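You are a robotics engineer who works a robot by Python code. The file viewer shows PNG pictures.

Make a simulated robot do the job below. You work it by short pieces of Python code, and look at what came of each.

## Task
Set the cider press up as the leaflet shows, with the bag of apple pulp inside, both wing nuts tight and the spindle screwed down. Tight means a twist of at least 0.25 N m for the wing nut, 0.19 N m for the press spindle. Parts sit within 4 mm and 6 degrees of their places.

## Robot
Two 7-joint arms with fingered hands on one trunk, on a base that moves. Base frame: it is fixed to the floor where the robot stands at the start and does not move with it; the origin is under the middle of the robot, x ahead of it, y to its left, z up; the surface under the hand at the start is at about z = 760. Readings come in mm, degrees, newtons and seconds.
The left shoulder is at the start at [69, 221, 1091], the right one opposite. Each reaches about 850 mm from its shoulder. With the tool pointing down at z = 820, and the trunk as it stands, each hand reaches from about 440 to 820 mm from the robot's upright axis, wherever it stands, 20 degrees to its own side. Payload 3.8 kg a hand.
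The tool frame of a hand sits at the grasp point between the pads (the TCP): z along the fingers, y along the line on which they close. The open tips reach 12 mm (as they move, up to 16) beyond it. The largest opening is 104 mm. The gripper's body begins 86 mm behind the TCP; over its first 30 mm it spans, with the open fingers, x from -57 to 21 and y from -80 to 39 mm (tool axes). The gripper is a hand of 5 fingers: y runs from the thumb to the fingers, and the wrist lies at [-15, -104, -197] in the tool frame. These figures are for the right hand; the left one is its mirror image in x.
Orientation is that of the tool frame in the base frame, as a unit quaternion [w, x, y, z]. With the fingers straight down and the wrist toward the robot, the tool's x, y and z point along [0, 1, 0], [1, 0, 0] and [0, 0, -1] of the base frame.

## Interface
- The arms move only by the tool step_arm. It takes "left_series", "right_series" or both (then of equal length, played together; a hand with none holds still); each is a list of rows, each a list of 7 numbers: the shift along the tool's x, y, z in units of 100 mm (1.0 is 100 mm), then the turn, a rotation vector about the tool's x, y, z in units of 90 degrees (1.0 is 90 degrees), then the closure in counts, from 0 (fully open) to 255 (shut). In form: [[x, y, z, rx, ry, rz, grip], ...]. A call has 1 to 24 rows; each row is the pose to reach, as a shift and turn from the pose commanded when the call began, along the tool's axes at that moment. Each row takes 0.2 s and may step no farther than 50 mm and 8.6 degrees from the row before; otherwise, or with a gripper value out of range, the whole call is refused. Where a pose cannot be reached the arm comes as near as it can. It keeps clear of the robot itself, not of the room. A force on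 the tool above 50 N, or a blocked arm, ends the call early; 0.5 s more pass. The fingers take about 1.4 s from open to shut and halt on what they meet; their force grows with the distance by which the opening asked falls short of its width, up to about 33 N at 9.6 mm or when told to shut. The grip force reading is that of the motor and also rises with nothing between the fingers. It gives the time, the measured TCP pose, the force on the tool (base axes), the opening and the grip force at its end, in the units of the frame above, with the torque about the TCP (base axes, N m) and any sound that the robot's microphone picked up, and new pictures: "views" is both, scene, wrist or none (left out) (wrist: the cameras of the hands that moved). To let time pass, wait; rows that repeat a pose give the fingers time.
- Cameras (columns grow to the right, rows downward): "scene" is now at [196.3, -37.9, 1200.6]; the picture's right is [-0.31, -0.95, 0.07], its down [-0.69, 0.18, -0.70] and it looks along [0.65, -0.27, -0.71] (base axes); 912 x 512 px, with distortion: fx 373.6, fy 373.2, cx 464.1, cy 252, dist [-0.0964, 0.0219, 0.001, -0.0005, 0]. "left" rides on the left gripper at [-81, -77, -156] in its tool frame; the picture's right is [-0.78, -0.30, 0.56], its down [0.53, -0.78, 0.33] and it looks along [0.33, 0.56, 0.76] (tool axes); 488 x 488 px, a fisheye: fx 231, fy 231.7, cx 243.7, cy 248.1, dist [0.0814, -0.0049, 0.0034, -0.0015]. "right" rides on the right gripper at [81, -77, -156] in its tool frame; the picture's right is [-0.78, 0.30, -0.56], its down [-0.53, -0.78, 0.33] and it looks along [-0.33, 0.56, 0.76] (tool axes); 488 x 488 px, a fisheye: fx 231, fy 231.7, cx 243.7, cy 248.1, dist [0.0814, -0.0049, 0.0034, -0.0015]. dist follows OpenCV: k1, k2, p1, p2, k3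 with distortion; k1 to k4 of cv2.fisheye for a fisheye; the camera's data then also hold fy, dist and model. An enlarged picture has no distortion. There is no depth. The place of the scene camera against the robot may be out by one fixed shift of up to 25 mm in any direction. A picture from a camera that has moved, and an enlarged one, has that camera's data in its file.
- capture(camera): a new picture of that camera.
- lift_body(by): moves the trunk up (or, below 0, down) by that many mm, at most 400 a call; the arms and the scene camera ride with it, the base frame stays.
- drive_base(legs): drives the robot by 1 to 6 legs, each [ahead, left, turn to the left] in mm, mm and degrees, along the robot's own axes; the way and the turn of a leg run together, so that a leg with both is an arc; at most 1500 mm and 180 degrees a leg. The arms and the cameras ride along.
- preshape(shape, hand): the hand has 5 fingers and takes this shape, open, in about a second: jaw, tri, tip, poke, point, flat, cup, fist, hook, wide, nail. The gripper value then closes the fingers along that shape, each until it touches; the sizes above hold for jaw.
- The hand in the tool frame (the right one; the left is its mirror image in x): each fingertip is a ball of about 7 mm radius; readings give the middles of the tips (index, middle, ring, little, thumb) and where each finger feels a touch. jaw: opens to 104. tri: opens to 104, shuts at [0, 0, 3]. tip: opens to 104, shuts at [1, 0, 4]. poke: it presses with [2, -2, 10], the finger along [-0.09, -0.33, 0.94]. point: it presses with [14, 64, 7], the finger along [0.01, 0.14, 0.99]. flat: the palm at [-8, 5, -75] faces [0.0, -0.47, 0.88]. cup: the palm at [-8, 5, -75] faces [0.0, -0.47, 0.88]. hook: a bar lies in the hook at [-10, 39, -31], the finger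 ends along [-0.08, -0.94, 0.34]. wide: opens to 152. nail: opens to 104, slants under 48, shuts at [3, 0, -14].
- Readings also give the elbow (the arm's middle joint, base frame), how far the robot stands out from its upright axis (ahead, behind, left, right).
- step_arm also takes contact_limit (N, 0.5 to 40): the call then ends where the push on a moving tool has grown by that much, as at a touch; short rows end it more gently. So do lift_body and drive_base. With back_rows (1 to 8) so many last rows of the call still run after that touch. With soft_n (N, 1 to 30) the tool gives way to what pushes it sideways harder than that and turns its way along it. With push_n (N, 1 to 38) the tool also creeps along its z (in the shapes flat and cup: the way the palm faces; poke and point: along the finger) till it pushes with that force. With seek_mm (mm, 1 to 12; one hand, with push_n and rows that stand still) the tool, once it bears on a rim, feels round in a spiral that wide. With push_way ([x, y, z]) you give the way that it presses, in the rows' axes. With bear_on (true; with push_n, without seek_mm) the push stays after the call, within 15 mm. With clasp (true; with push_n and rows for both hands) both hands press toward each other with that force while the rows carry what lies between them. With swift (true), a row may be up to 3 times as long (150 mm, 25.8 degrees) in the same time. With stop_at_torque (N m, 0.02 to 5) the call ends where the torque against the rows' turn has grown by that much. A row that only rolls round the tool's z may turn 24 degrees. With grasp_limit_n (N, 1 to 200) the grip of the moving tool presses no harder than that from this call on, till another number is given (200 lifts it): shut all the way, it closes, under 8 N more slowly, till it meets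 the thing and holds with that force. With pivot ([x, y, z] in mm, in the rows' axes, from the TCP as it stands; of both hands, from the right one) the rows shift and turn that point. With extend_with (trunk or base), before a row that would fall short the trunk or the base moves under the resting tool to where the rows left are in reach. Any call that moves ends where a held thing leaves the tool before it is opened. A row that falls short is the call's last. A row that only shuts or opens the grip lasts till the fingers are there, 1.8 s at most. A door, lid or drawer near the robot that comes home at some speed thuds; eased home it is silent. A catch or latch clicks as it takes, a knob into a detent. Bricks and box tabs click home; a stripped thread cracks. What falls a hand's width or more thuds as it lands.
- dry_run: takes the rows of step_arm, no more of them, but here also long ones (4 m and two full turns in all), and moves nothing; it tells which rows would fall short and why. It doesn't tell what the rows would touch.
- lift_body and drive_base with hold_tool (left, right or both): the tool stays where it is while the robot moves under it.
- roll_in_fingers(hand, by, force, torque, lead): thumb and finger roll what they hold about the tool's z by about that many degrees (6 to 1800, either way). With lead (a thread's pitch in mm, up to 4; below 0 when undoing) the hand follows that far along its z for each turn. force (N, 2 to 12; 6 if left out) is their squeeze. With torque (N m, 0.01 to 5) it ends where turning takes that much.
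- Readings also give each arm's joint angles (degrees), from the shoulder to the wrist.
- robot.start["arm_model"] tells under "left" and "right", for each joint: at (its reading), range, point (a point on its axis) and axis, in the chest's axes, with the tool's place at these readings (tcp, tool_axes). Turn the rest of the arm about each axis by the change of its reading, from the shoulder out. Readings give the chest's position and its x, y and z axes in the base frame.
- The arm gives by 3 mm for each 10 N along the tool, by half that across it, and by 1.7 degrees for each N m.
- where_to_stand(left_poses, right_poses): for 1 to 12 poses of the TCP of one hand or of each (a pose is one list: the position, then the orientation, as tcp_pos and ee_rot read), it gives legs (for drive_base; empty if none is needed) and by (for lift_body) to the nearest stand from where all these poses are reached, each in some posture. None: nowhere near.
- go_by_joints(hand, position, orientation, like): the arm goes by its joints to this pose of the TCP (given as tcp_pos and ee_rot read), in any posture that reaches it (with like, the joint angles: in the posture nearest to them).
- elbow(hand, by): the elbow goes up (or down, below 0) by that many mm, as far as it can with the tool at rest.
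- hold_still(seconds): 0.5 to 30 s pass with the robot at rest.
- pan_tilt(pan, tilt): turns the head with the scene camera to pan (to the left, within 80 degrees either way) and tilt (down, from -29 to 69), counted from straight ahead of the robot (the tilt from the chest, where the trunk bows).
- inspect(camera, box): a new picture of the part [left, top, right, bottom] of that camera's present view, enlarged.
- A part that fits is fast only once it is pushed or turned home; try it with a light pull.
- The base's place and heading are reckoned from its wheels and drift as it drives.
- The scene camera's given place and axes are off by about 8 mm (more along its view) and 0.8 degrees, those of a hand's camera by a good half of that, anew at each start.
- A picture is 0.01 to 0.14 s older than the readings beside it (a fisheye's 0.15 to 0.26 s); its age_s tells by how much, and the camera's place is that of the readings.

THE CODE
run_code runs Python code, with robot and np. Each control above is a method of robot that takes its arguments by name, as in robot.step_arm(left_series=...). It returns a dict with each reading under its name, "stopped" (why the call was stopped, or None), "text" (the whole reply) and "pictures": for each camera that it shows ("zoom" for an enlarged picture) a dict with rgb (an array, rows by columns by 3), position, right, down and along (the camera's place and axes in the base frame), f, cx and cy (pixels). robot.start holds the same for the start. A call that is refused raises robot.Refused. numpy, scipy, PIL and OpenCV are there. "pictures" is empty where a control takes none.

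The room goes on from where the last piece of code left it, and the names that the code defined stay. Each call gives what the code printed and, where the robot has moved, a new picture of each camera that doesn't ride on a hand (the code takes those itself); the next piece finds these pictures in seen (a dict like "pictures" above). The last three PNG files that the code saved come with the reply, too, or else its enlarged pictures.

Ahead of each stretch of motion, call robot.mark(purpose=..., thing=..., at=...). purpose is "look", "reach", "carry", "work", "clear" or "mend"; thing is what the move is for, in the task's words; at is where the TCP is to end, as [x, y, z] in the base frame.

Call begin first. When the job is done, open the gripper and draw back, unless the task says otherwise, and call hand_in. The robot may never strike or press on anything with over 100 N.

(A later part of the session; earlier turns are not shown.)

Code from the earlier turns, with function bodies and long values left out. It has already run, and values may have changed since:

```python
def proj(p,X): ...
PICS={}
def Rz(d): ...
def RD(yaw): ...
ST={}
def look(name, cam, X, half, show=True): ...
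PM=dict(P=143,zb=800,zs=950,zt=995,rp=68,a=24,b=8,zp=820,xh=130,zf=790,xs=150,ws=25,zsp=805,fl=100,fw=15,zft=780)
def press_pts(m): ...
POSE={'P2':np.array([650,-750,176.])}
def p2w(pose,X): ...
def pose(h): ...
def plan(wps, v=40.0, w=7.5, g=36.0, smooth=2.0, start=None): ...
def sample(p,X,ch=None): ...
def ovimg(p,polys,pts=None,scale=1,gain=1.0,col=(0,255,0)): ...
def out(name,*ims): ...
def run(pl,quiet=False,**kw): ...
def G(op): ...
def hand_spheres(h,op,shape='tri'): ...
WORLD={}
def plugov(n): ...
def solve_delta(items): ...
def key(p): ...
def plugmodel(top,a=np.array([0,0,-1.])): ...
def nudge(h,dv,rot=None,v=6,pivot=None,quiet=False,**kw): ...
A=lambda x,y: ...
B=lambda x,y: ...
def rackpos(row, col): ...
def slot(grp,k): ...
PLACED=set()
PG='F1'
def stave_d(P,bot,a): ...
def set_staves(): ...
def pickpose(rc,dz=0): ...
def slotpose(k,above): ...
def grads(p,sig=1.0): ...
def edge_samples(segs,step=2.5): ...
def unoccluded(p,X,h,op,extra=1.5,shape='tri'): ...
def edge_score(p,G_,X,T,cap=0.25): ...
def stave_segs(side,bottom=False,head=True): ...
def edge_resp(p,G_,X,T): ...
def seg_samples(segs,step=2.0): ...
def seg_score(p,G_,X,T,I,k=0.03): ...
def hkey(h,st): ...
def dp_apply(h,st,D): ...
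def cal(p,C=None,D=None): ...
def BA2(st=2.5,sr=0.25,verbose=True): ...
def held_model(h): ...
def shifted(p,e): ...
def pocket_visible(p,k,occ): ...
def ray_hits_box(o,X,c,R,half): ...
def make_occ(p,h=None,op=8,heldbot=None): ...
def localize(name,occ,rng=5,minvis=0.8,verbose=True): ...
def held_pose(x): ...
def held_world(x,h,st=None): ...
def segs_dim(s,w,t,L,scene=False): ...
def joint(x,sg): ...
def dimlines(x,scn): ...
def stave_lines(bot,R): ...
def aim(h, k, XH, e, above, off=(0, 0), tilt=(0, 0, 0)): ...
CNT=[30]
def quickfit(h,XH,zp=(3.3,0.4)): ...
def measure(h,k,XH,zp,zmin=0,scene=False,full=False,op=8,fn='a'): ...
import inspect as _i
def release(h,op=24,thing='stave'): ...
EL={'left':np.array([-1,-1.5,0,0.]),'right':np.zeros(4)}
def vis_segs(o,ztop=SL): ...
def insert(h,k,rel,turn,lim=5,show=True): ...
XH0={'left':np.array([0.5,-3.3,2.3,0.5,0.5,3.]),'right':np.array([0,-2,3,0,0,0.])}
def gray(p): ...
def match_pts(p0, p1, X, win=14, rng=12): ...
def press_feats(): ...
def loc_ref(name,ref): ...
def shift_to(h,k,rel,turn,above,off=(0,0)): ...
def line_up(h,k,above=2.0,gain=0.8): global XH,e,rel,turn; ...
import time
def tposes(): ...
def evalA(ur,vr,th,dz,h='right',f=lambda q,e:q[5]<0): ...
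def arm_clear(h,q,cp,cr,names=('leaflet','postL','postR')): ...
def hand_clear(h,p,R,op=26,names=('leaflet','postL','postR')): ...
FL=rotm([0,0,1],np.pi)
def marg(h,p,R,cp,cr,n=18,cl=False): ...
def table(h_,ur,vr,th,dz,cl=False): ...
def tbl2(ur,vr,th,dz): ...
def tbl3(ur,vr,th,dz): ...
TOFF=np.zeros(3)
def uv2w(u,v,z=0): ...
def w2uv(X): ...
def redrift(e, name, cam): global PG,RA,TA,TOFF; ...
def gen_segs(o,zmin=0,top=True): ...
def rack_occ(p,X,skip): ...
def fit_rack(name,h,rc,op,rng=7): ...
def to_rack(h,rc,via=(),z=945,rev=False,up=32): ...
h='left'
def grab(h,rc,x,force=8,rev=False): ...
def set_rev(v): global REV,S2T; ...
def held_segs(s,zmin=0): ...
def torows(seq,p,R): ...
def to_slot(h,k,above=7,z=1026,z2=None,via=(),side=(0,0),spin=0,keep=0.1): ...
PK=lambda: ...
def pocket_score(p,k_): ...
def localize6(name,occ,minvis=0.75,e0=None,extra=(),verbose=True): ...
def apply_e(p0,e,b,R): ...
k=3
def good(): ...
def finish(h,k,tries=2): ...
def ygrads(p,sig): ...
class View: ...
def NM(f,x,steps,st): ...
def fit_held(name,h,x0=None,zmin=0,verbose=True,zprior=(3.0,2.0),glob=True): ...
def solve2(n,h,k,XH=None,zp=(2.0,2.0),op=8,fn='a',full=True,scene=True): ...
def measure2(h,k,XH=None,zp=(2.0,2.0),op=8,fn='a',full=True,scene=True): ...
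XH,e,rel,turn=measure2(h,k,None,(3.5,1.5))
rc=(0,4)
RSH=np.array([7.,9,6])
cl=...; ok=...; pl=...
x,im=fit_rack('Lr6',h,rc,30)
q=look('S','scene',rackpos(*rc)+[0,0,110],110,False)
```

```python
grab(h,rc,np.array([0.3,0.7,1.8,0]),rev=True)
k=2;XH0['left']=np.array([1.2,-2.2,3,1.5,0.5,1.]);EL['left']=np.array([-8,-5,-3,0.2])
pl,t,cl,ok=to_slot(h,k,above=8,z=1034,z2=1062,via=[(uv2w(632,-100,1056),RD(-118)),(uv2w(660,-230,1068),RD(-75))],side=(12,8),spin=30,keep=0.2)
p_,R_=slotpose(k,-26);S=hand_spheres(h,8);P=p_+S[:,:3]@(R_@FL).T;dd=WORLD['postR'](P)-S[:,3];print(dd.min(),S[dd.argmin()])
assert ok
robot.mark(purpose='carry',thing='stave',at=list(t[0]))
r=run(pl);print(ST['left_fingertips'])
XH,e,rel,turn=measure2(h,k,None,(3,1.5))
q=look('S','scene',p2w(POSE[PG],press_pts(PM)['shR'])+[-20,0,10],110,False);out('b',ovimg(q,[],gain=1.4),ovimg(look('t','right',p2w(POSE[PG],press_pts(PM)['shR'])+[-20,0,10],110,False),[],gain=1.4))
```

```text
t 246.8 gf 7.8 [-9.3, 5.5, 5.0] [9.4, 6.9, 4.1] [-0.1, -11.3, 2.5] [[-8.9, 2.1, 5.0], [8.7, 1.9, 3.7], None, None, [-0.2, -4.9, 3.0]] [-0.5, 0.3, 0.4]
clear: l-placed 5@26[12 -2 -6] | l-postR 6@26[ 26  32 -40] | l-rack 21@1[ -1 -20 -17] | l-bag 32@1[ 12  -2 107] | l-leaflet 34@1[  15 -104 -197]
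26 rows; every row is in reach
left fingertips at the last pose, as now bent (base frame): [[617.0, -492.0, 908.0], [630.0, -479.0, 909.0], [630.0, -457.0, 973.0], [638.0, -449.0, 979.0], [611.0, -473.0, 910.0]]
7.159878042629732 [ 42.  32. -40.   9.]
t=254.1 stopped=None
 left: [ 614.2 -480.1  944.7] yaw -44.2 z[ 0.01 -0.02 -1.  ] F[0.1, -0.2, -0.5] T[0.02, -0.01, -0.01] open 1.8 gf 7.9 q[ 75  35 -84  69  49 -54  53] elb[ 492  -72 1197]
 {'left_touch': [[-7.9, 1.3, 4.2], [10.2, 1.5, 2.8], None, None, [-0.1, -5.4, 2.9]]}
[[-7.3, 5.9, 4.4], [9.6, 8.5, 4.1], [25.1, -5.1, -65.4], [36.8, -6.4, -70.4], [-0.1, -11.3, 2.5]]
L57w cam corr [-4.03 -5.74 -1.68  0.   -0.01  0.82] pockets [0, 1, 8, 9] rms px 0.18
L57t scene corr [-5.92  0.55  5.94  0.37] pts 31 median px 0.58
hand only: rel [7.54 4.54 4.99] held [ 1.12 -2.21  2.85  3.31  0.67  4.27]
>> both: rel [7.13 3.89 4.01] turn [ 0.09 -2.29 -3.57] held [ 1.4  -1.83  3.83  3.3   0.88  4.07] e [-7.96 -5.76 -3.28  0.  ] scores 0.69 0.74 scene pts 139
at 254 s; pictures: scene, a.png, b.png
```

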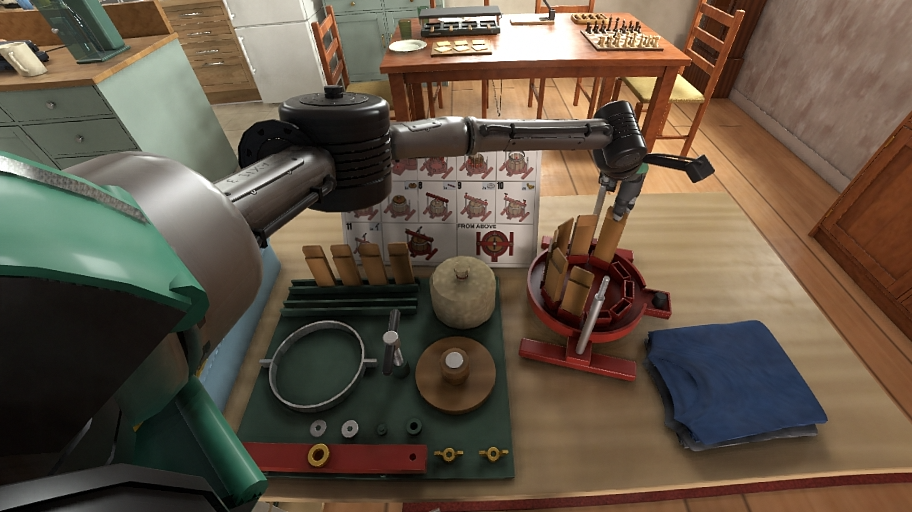

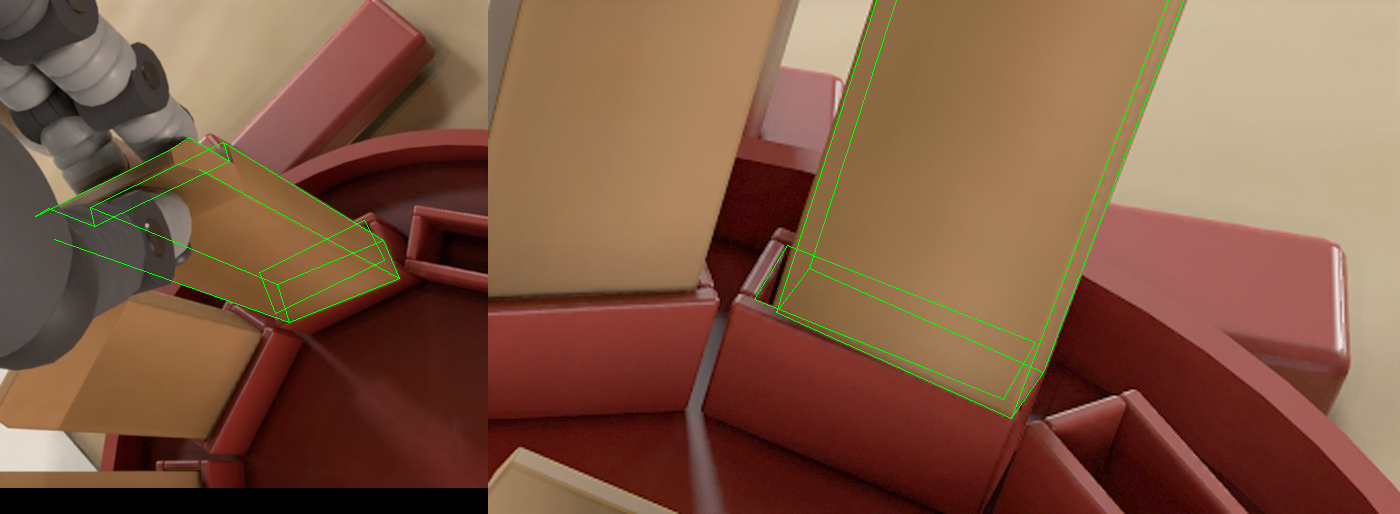

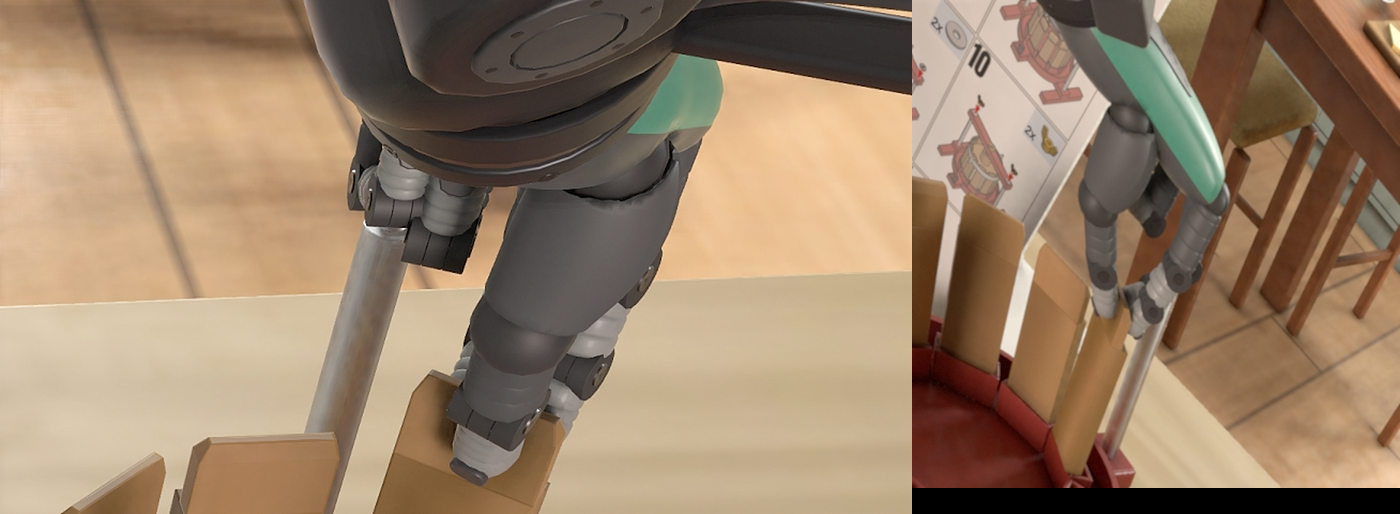

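```python
def line_up(h,k,above=2.4,gain=0.9):
    global XH,e,rel,turn
    t=shift_to(h,k,rel*[gain,gain,1],turn*[1,1,gain],above)
    robot.mark(purpose='carry',thing='stave',at=list(t[0]))
    r=run(plan([{h:t}],v=6,w=3,smooth=1),quiet=True)
    XH,e,rel,turn=measure2(h,k,XH,(float(np.clip(XH[2],1.5,4)),1.5),full=False,fn='m')
line_up(h,k,2.6,0.95)
if good(): dep=insert(h,k,rel,turn)
```

```text
L58w cam corr [-6.54 -4.48 -1.17 -0.4  -0.07  0.62] pockets [0, 1, 8, 9] rms px 0.15
L58t scene corr [-6.03  0.61  5.88  0.38] pts 32 median px 0.42
hand only: rel [1.49 2.59 6.44] held [ 0.27 -2.04  3.73  3.14  1.06  4.55]
>> both: rel [0.32 0.78 4.11] turn [-0.21 -1.9  -0.29] held [ 1.23 -1.03  6.06  3.03  1.51  3.61] e [-9.42 -5.56 -2.36 -0.4 ] scores 0.62 0.77 scene pts 134
t=256.3 stopped=stopped in row 4 (left hand): the force on the tool changed by as much as was asked; the commanded pose now lies on the row's line, as far along as the tool got
 left: [ 624.5 -481.5  943.2] yaw -41.0 z[ 0.01 -0.03 -1.  ] F[0.1, 0.6, 1.2] T[-0.01, -0.01, -0.03] open 1.9 gf 8.0 q[ 75  33 -84  66  48 -55  55] elb[ 488  -78 1194]
 {'left_touch': [[-7.5, 0.5, 3.6], [8.3, 3.2, 2.1], None, None, [-0.3, -5.1, 3.4]]}
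depth -1.2
at 256 s; pictures: scene, m.png, a.png
```

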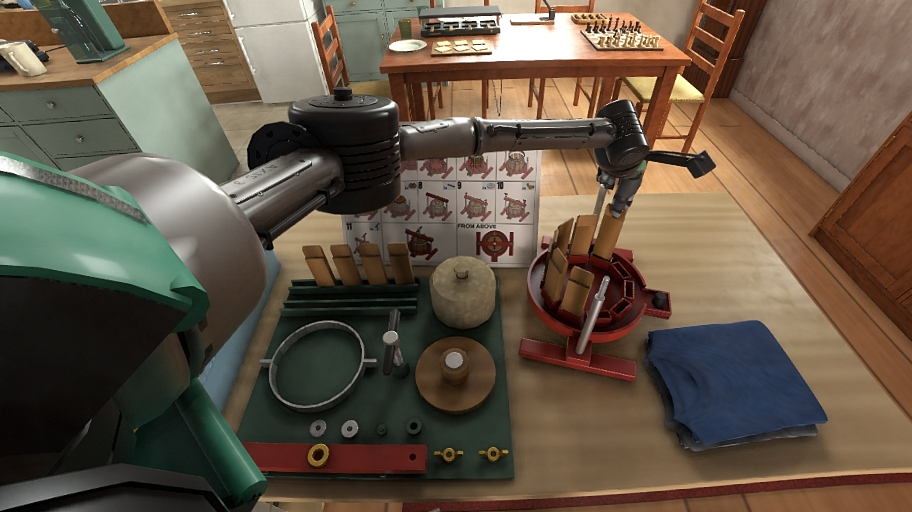

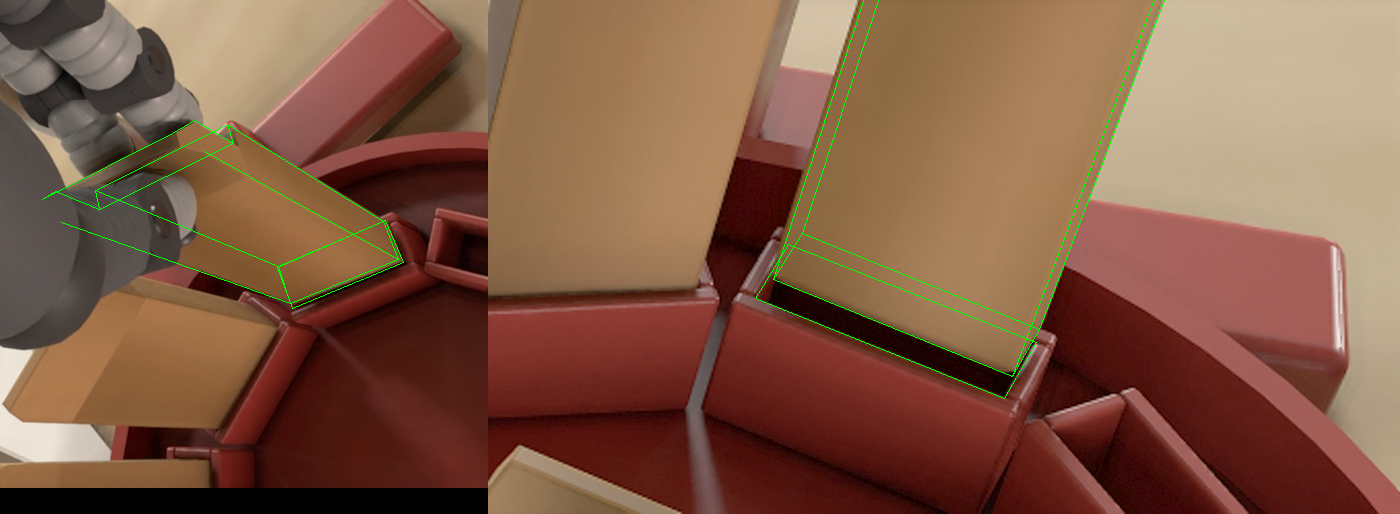

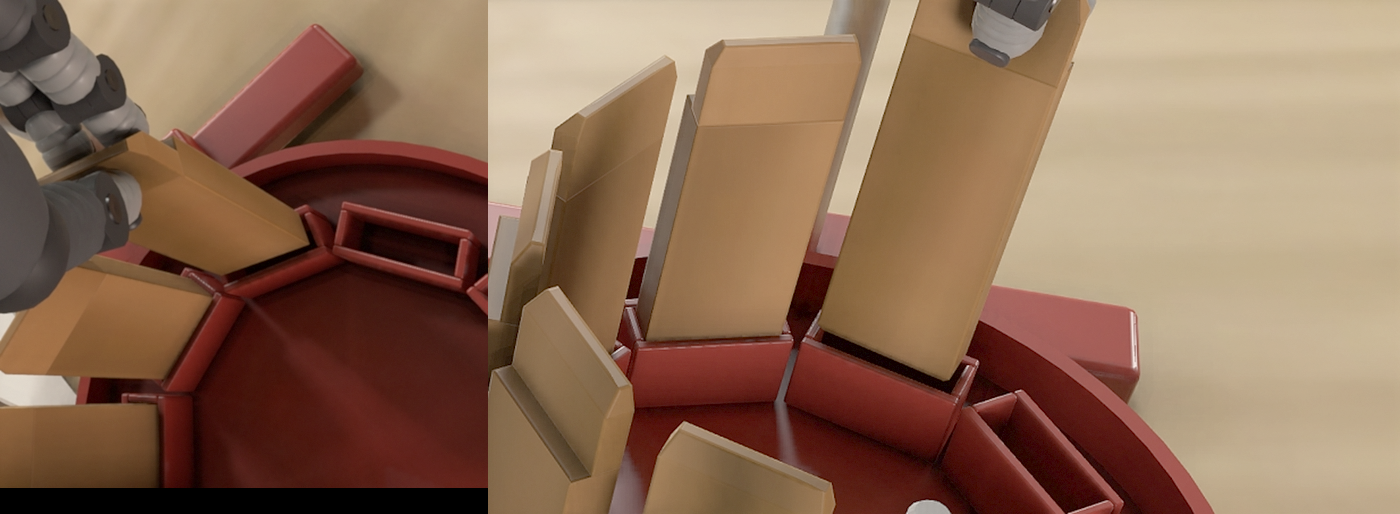

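```python
XH,e,rel,turn=measure2(h,k,XH,(3.0,2.0),full=True)
```

```text
L59w cam corr [-4.84 -5.07 -2.49  0.13 -0.18  0.47] pockets [0, 1, 8, 9] rms px 0.09
L59t scene corr [-5.78  0.62  5.89  0.35] pts 32 median px 0.49
hand only: rel [-0.39  0.16  3.29] held [-0.74 -2.52  2.92  3.57  0.69  6.25]
>> both: rel [-0.77 -0.61  2.94] turn [ 0.1  -2.18 -2.09] held [-0.61 -2.34  3.26  3.46  1.03  5.94] e [-7.12 -5.71 -3.44  0.13] scores 0.69 0.78 scene pts 134
at 256 s; pictures: a.png
```

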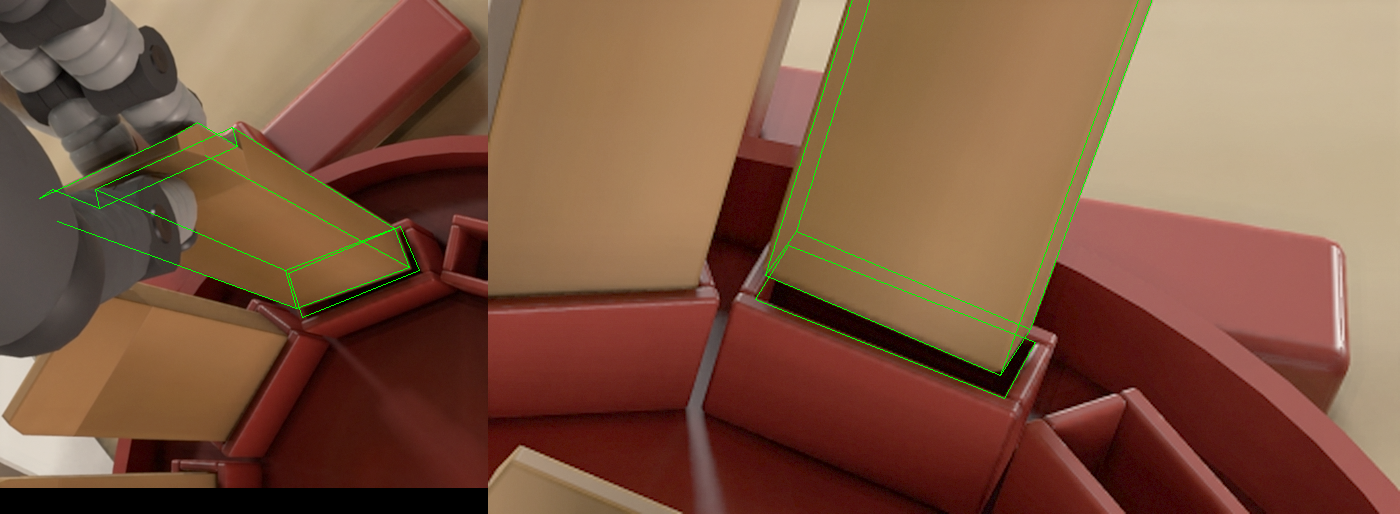

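```python
def insert(h,k,rel,turn,lim=5,show=True):
    p,R=pose(h);c,y=slot(PG,k);Y=Rz(y);b,_=held_world(XH,h);Q=Rz(-turn[2]*(abs(turn[2])>0.8));R1=Q@R
    lean=np.array([np.radians(turn[1]),-np.radians(turn[0]),0])*105
    p1=b+Q@(p-b)+Y@(np.array([0,0,1.2])-rel);p2=p1+[0,0,-5.5];p3=p1-Y@lean*0.8+[0,0,-21];p4=p3+[0,0,-11]
    robot.mark(purpose='carry',thing='stave',at=list(p3+[0,0,-3]))
    r=run(plan([{h:(p1,R1,None),'v':2.5,'w':1.5},{h:(p2,R1,None),'v':3.5},{h:(p3,R1,None)},{h:(p4,R1,None)}],v=5,w=3,smooth=1),contact_limit=lim,quiet=True)
    dep=p[2]-rel[2]-pose(h)[0][2]
    print('depth %.1f'%dep)
    if show:
        q=look('S','scene',c+[0,0,40],110,False);q2=look('Lz',h,c+[0,0,50],70,False);out('a',ovimg(q2,[],gain=1.3),ovimg(q,[],gain=1.6))
    return dep
dep=insert(h,k,rel+[-0.3,0,0],turn)
```

```text
t=257.7 stopped=stopped in row 5 (left hand): the force on the tool changed by as much as was asked; the commanded pose now lies on the row's line, as far along as the tool got
 left: [ 623.9 -482.7  943. ] yaw -38.8 z[ 0.01 -0.02 -1.  ] F[0.3, -0.1, -0.2] T[-0.02, -0.02, -0.02] open 1.7 gf 7.1 q[ 75  32 -84  65  46 -56  57] elb[ 486  -85 1191]
 {'left_touch': [[-8.0, 0.7, 3.6], [9.2, 2.7, 2.9], None, None, [0.8, -5.4, 2.8]]}
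depth -2.7
at 258 s; pictures: scene, a.png
```

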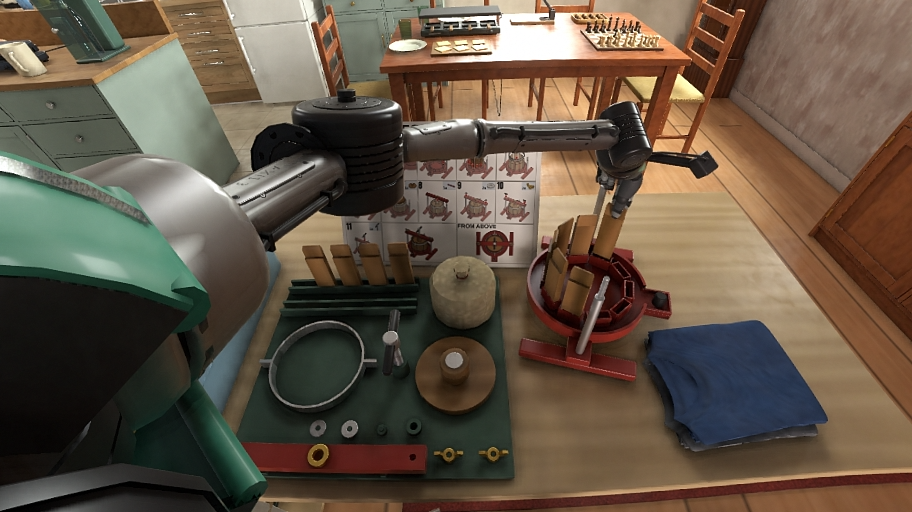

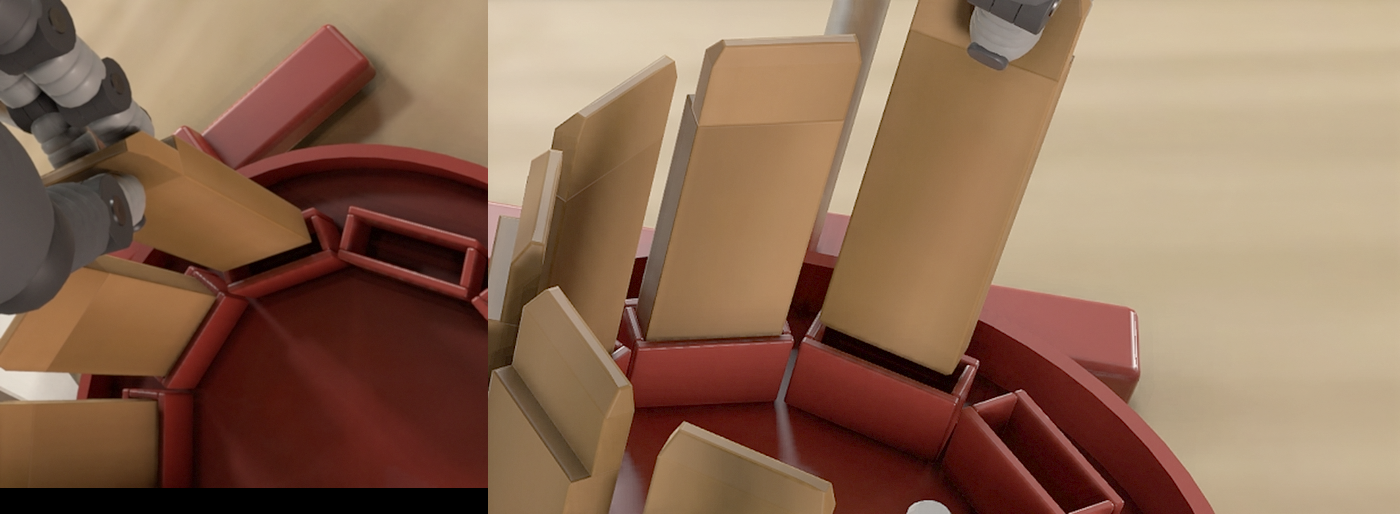

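```python
XH,e,rel,turn=measure2(h,k,XH,(3.0,2.0),full=True)
top=p2w(POSE[PG],press_pts(PM)['topR'])
q=look('S','scene',top+[-10,0,-10],70,False);q2=look('t','right',top+[-10,0,-10],70,False);out('b',ovimg(q,[],pts=[top],gain=1.4),ovimg(cal(q2),[],pts=[top],gain=1.4))
```

```text
L60w cam corr [-4.17 -5.04 -2.17  0.19 -0.23  0.29] pockets [0, 1, 8, 9] rms px 0.12
L60t scene corr [-5.79  0.44  5.65  0.37] pts 33 median px 0.62
hand only: rel [-2.09 -0.09  4.2 ] held [ 0.42 -2.81  2.45  3.19  0.4   7.55]
>> both: rel [-2.44 -0.78  3.28] turn [ 0.41 -1.83 -1.23] held [ 0.69 -2.47  3.37  3.17  0.61  7.29] e [-5.58 -5.77 -2.78  0.19] scores 0.70 0.76 scene pts 132
at 258 s; pictures: a.png, b.png
```

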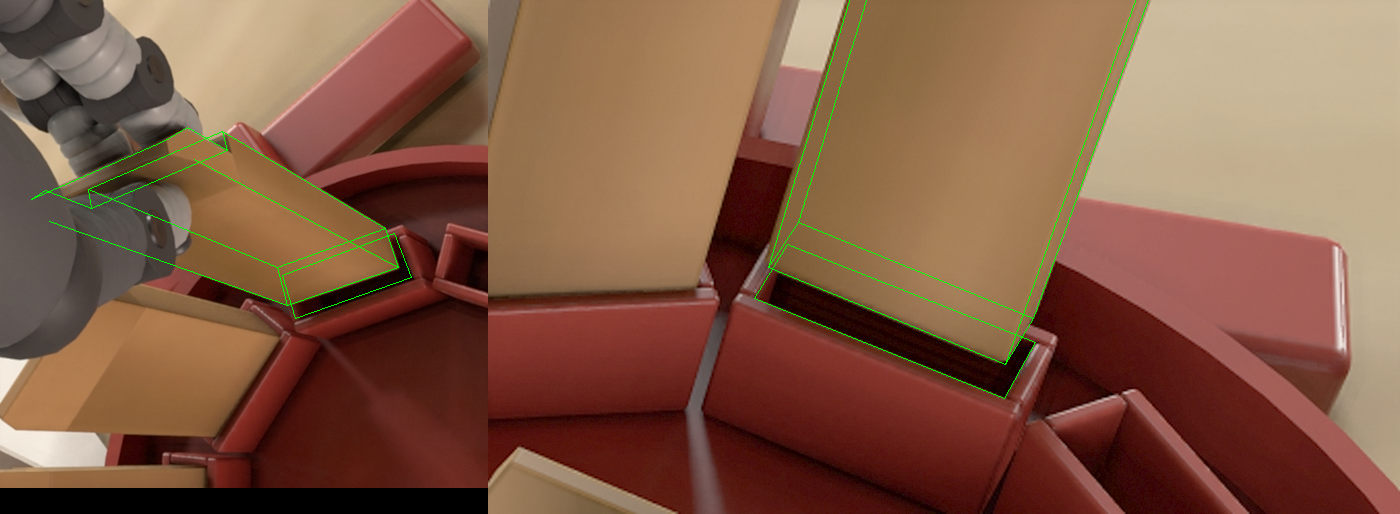

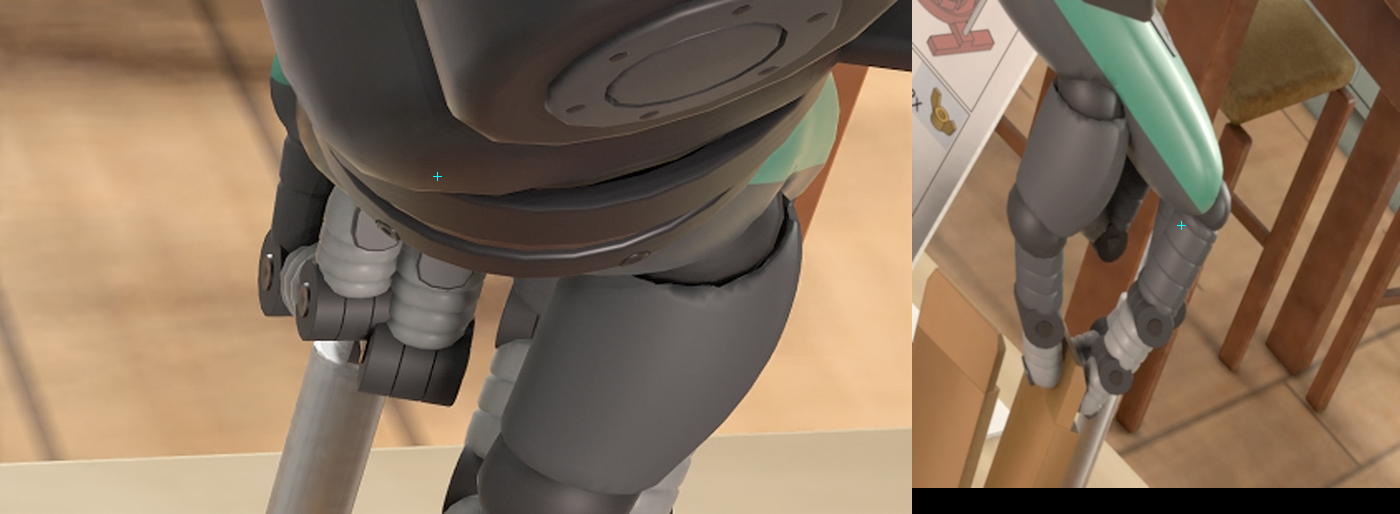

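```python
line_up(h,k,2.2,1.0)
def good(): return abs(rel[0])+0.3*abs(turn[2])<1.1 and abs(rel[1])<1.2 and 0.3<rel[2]<4.5
print(good())
```

```text
L61w cam corr [-5.61 -5.57 -1.98 -0.08 -0.36  0.29] pockets [0, 1, 8, 9] rms px 0.13
L61t scene corr [-6.07  0.71  6.13  0.36] pts 31 median px 0.48
hand only: rel [-0.06  3.9   3.01] held [ 2.32 -1.7   2.43  3.38 -0.74  7.21]
>> both: rel [-0.2   3.43  3.4 ] turn [ 1.46 -1.56 -0.06] held [ 2.12 -1.9   2.02  3.19 -0.38  7.01] e [-6.98 -7.44 -2.61 -0.08] scores 0.69 0.76 scene pts 137
False
at 259 s; pictures: scene, m.png
```

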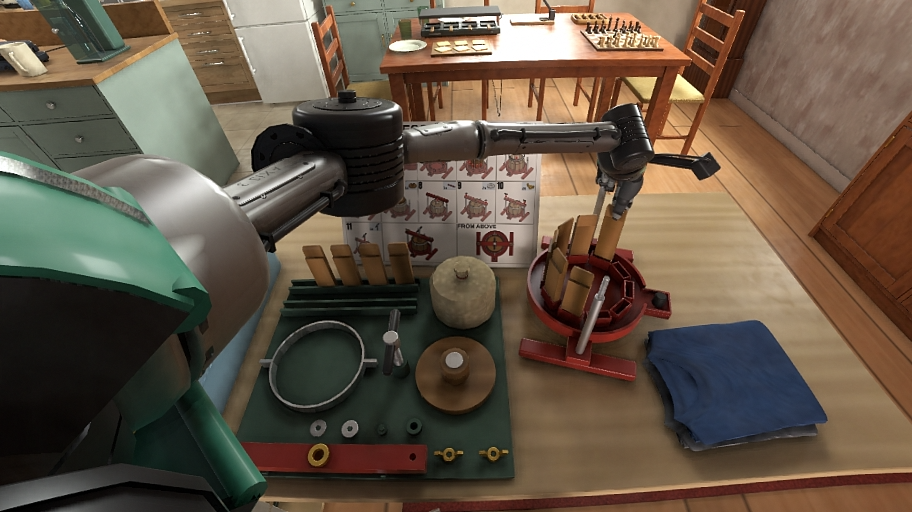

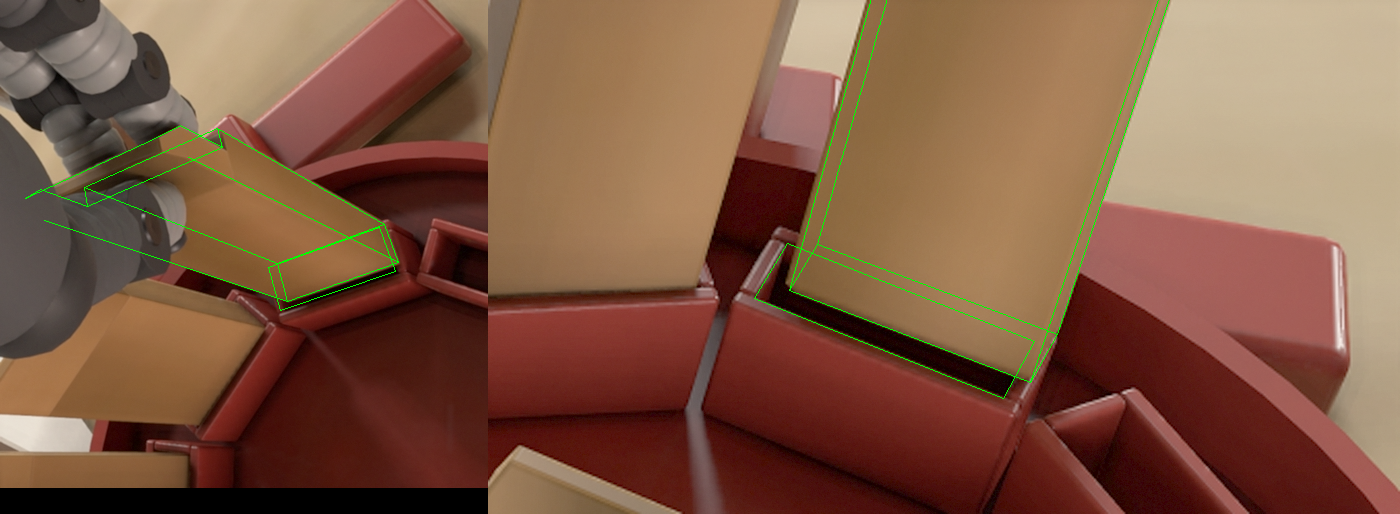

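```python
line_up(h,k,1.8,0.85);print(good())
if good(): dep=insert(h,k,rel*[0.5,0.5,1],turn*[1,1,0])
```

```text
L62w cam corr [-5.45 -5.95 -2.63  0.04 -0.3   0.35] pockets [0, 1, 8, 9] rms px 0.08
L62t scene corr [-5.98  0.87  6.14  0.36] pts 30 median px 0.49
hand only: rel [0.35 1.54 1.13] held [ 0.69 -2.15  1.77  3.58 -0.69  7.38]
>> both: rel [0.26 1.09 1.68] turn [ 1.41 -1.79  0.09] held [ 0.46 -2.51  1.19  3.33 -0.33  7.  ] e [-7.12 -7.28 -3.36  0.04] scores 0.69 0.77 scene pts 137
True
t=261.8 stopped=stopped in row 9 (left hand): the force on the tool changed by as much as was asked; the commanded pose now lies on the row's line, as far along as the tool got
 left: [ 621.9 -479.4  915.2] yaw -37.8 z[ 0.01 -0.02 -1.  ] F[-0.5, 0.6, 0.6] T[-0.02, 0.01, -0.03] open 2.4 gf 8.2 q[ 72  31 -84  64  44 -54  60] elb[ 479  -83 1176]
 {'left_touch': [[-7.4, 0.7, 3.7], [9.2, 2.4, 3.1], None, None, [-2.1, -4.5, 2.7]]}
depth 22.9
at 262 s; pictures: scene, m.png, a.png
```

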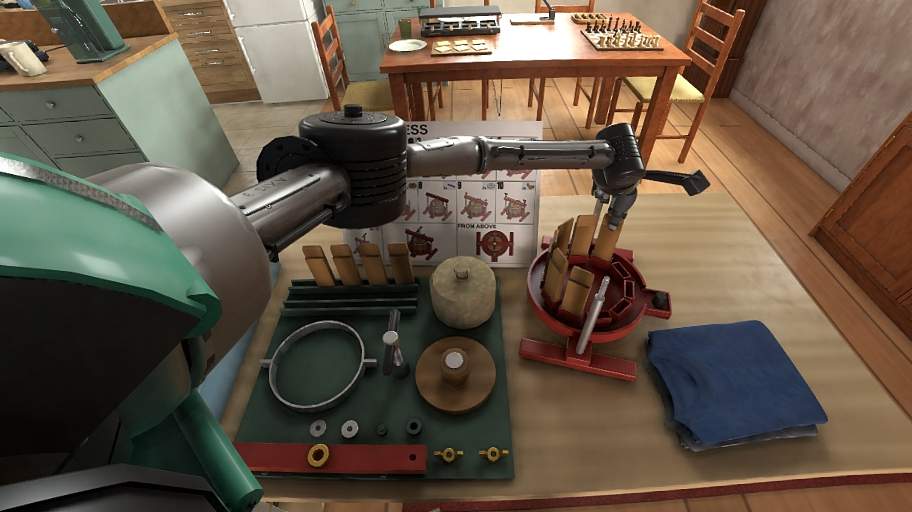

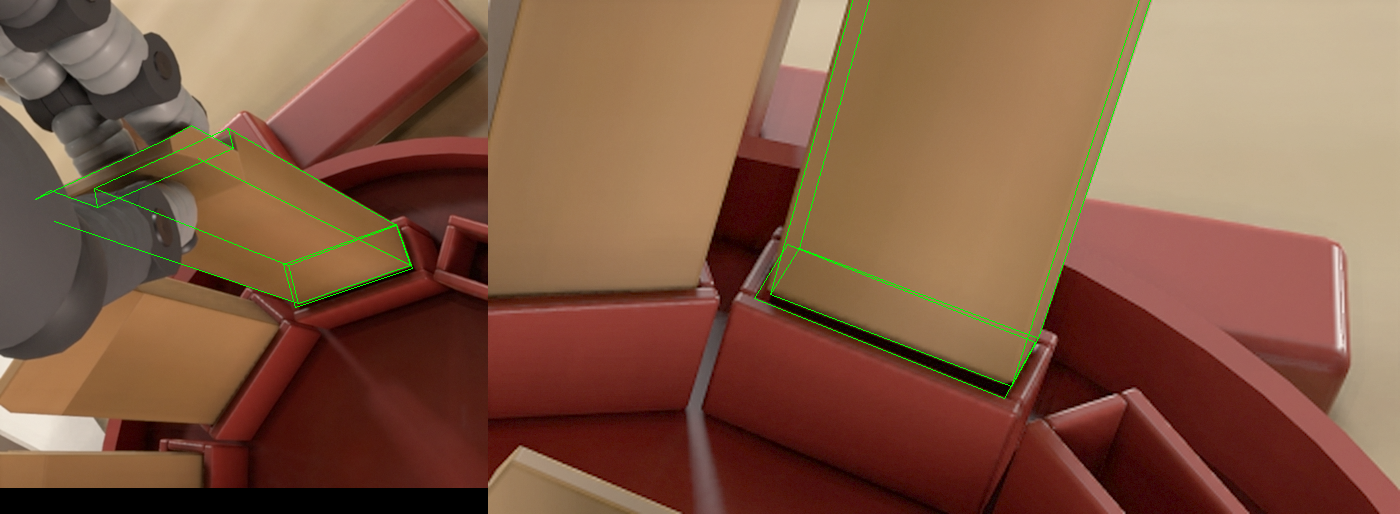

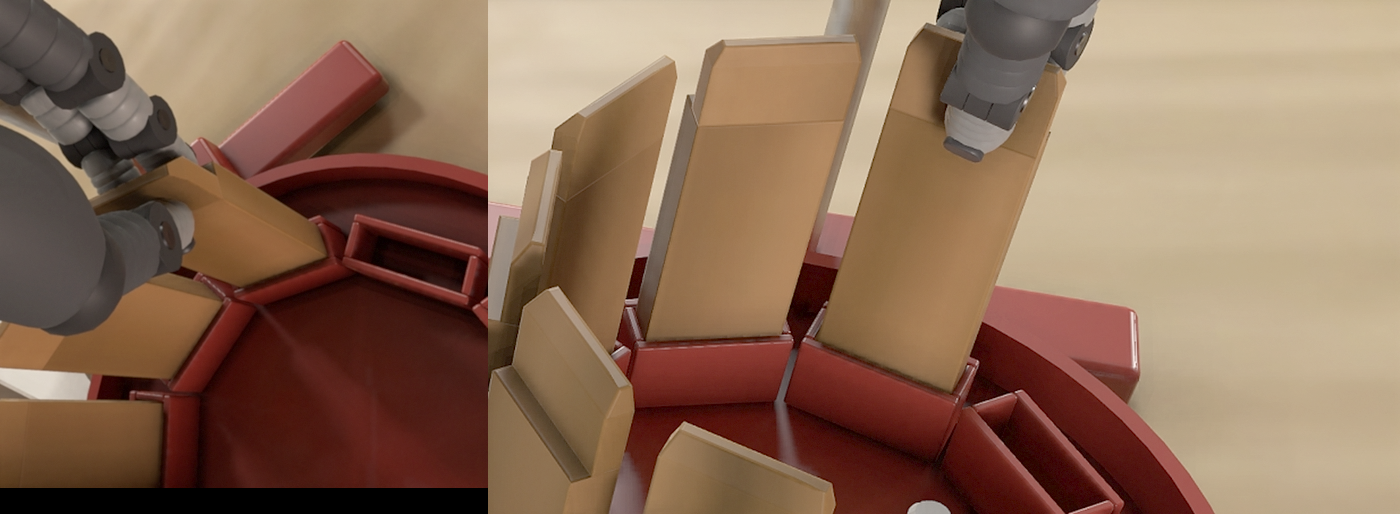

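```python
PLACED.add(k);set_staves();EL[h]=e.copy();set_rev(False)
rc=(1,1);RSH=np.array([4.,6,5])
release(h,20)
p,R=pose(h)
pl,pp,cl,ok=to_rack(h,rc,via=[(p+uv2w(-22,12,75)-TOFF,R),(uv2w(655,-200,1000),RD(-32))],z=948,rev=False,up=30)
assert ok and cl>-6
robot.mark(purpose='reach',thing='stave',at=list(pickpose(rc)[0]))
r=run(pl)
look('Lr7',h,rackpos(*rc)+RSH+[0,0,95],55,False)
x,im=fit_rack('Lr7',h,rc,30)
q=look('S','scene',slot(PG,3)[0]+[0,0,30],170,False)
out('a',im,ovimg(q,[],gain=1.4))
```

```text
clear: l-placed 3@1[ -1 -19   3] | l-postR 7@1[ 26  32 -40] | l-rack 16@17[ -1 -22   3] | l-leaflet 60@5[ 42  32 -40] | l-bag 79@10[ -1 -22   3]
18 rows; every row is in reach
left fingertips at the last pose, as now bent (base frame): [[713.0, 64.0, 876.0], [717.0, 81.0, 876.0], [696.0, 101.0, 938.0], [696.0, 112.0, 944.0], [680.0, 78.0, 877.0]]
t=267.4 stopped=None
 left: [699.   75.8 919.3] yaw -10.1 z[-0. -0. -1.] F[0.1, -0.1, 1.0] T[0.01, -0.04, 0.01] open 28.7 gf 0.1 q[ 64 114 -98 108  47 -29  68] elb[ 385  271 1311]
rack fit [-1.19 -2.24  2.48 -0.02] score 0.771 (coarse 0.781, median 0.388) 130
at 267 s; pictures: scene, a.png
```

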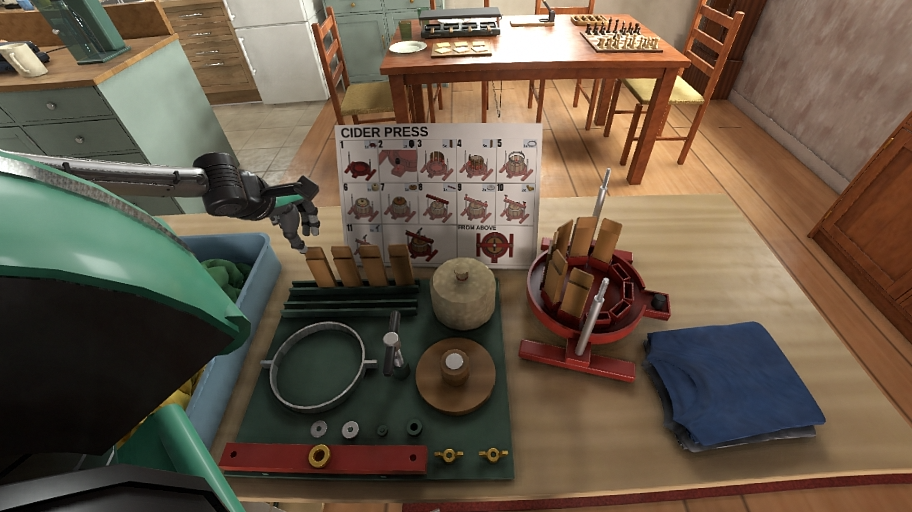

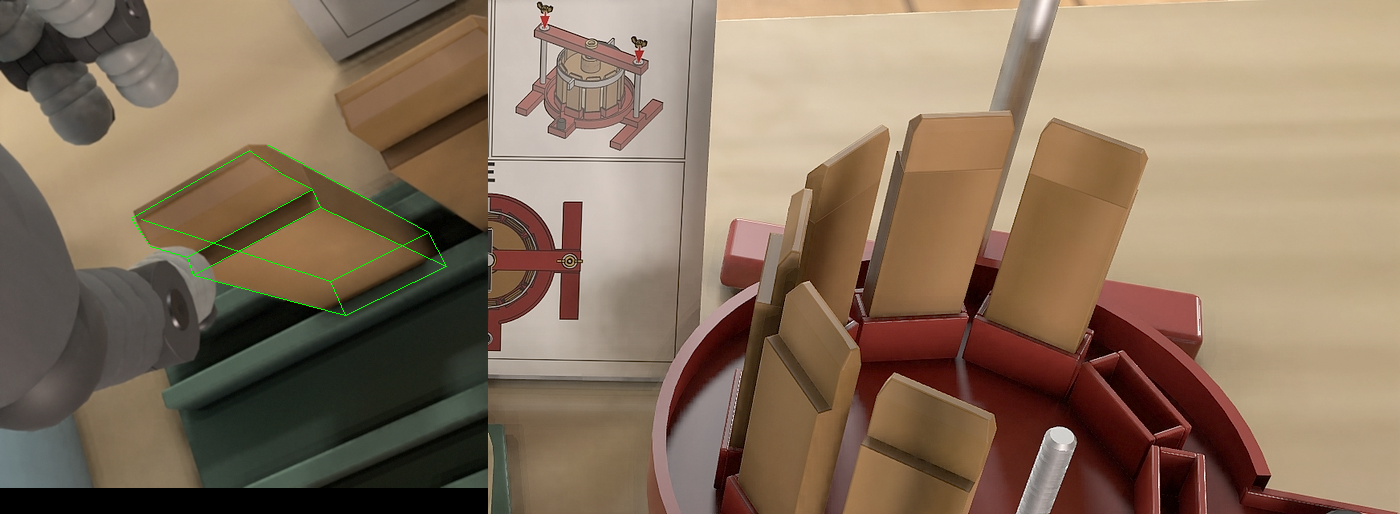

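```python
grab(h,rc,x-[0,0,0.5,0])
k=8;XH0['left']=np.array([0.8,-2.6,2.8,2.2,0.4,2.5]);EL['left']=np.array([-7,-5.5,-3,0.1])
pl,t,cl,ok=to_slot(h,k,above=8,z=1036,z2=1056,via=[(uv2w(610,-190,1064),RD(-8))],side=(4,-8),keep=0.15)
assert ok and cl>3
robot.mark(purpose='carry',thing='stave',at=list(t[0]))
r=run(pl);print(ST['left_fingertips'])
XH,e,rel,turn=measure2(h,k,None,(2.8,1.5))
```

```text
t 270.3 gf 8.4 [-8.1, 6.3, 3.7] [8.0, 7.7, 3.5] [0.3, -9.9, 2.9] [[-8.4, 1.6, 3.7], [8.1, 1.6, 3.9], None, None, [0.5, -4.9, 3.5]] [-0.4, -0.5, -0.1]
clear: l-placed 3@23[12 -2 -6] | l-postL 15@23[  35  -35 -115] | l-rack 16@5[-12  -2 107] | l-bag 50@11[-12  -2 107] | l-cloth 63@23[-12  -2 107]
23 rows; every row is in reach
left fingertips at the last pose, as now bent (base frame): [[500.0, -424.0, 913.0], [502.0, -408.0, 913.0], [487.0, -389.0, 977.0], [487.0, -377.0, 982.0], [484.0, -414.0, 913.0]]
t=275.2 stopped=None
 left: [ 493.6 -418.3  949.5] yaw -6.3 z[ 0.03 -0.01 -1.  ] F[-0.4, 0.2, 1.3] T[0.02, -0.01, -0.01] open 2.1 gf 8.2 q[ 66  32 -77  94  29 -98 102] elb[ 479  -75 1155]
 {'left_touch': [[-9.4, 1.7, 4.6], [8.1, 2.8, 4.2], None, None, [0.8, -4.7, 3.3]]}
[[-9.2, 7.3, 3.5], [8.1, 6.4, 4.0], [25.4, -5.9, -64.7], [37.0, -6.1, -69.9], [0.3, -9.9, 2.9]]
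L63w cam corr [-6.43 -4.09  0.44 -0.34 -0.3   0.27] pockets [0, 1, 9] rms px 0.03
L63t scene corr [-5.05 -0.44  4.18  0.42] pts 23 median px 0.61
hand only: rel [-0.72 -7.01 13.06] held [-0.78 -4.4   2.47  0.67 -0.14  1.31]
>> both: rel [-1.71 -7.79  9.8 ] turn [-1.91  0.03  1.  ] held [ 0.11 -3.18  5.82  1.9  -0.98  1.01] e [-7.31 -6.03 -0.32 -0.34] scores 0.58 1.02 scene pts 55
at 275 s; pictures: scene, a.png
```

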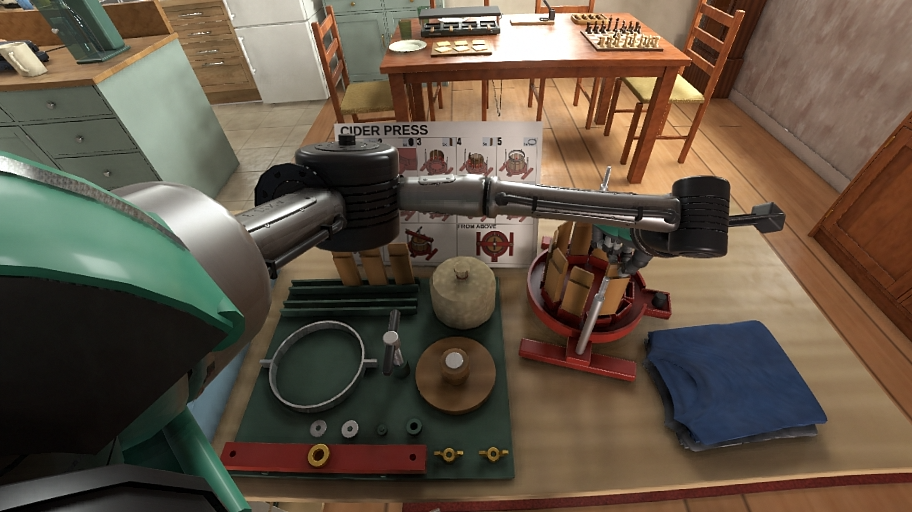

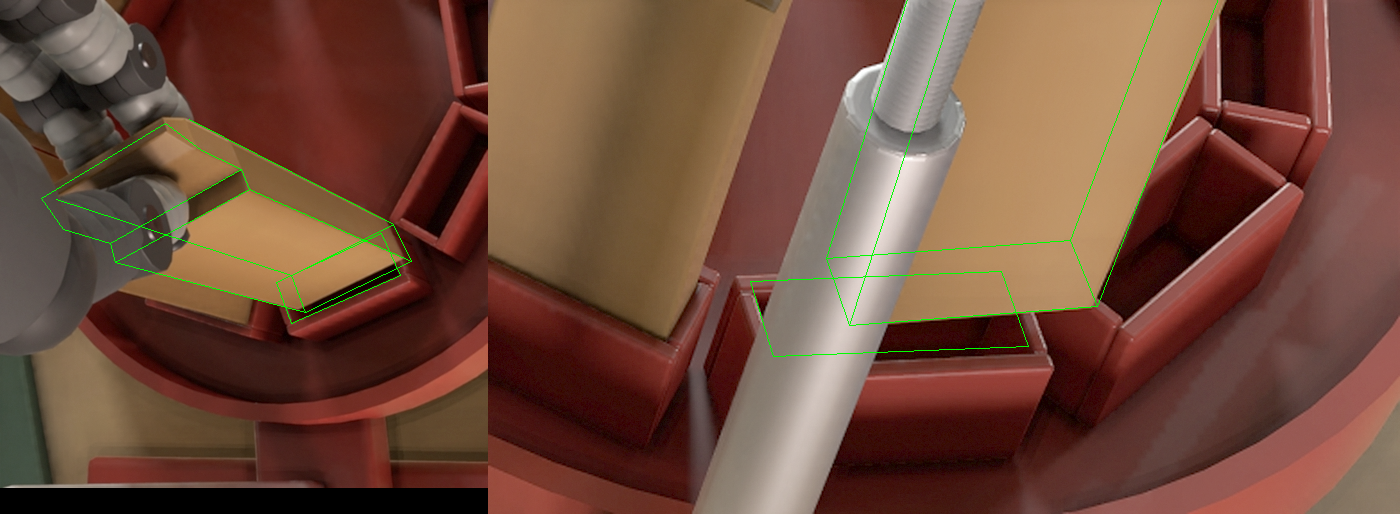

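```python
def rim_fix(ps,k,occ,verbose=True):
    # shift the scene camera so that the visible parts of the openings' edges (dark inside, light rim) fit
    X=[];N=[]
    for k_,wt in((k,1),((k+1)%10,0.5),((k-1)%10,0.5)):
        if k_ in PLACED: continue
        c,y=slot(PG,k_);Y=Rz(y)
        for s in(-1,1):
            for t in np.linspace(-15,15,16): X.append(np.r_[c+Y@[s*6.6,t,0],wt]);N.append(Y@[s,0,0])
            for t in np.linspace(-4,4,6): X.append(np.r_[c+Y@[t,s*18.6,0],wt]);N.append(Y@[0,s,0])
    X=np.array(X);N=np.array(N);W=X[:,3];X=X[:,:3];uv=proj(ps,X);H_,W_=ps['rgb'].shape[:2]
    ok=occ(X)&(uv[:,0]>25)&(uv[:,0]<W_-25)&(uv[:,1]>25)&(uv[:,1]<H_-25);X,N,W=X[ok],N[ok],W[ok]
    if len(X)<10: return ps
    g=np.arange(-2.5,2.51,0.1);D=np.stack(np.meshgrid(g,g,[0.]),-1).reshape(-1,3)
    L=lambda o:np.log(sample(ps,X[None]+D[:,None]+o*N[None],0)+10)
    s=((L(0.35)+L(0.9)-L(-0.35)-L(-0.9))*W).sum(1)/W.sum()-0.01*(D**2).sum(1);dd=D[s.argmax()]
    if verbose: print('rim fix',dd[:2],'score %.2f'%s.max(),len(X))
    q=dict(ps);q['position']=ps['position']-dd;return q
src=_i.getsource(solve2).replace("    print('hand only","    ps=rim_fix(ps,k,make_occ(ps,h,op,(b1,R1)))\n    print('hand only");SOLVE2=src;exec(src)
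XH,e,rel,turn=solve2('L63',h,k,None,(2.8,1.5))
```

```text
L63w cam corr [-6.46 -4.27  0.74 -0.32 -0.27  0.29] pockets [0, 1, 9] rms px 0.03
L63t scene corr [-5.05 -0.44  4.18  0.42] pts 23 median px 0.61
rim fix [-1.2  0.1] score 2.41 34
hand only: rel [-0.86 -7.05 13.36] held [-0.78 -4.4   2.47  0.67 -0.14  1.31]
>> both: rel [-0.64 -6.89 10.28] turn [-1.37 -0.69  1.14] held [ 0.07 -3.36  5.58  1.15 -0.48  0.91] e [-7.46 -6.06 -0.02 -0.32] scores 0.74 1.02 scene pts 55
at 275 s; pictures: a.png
```

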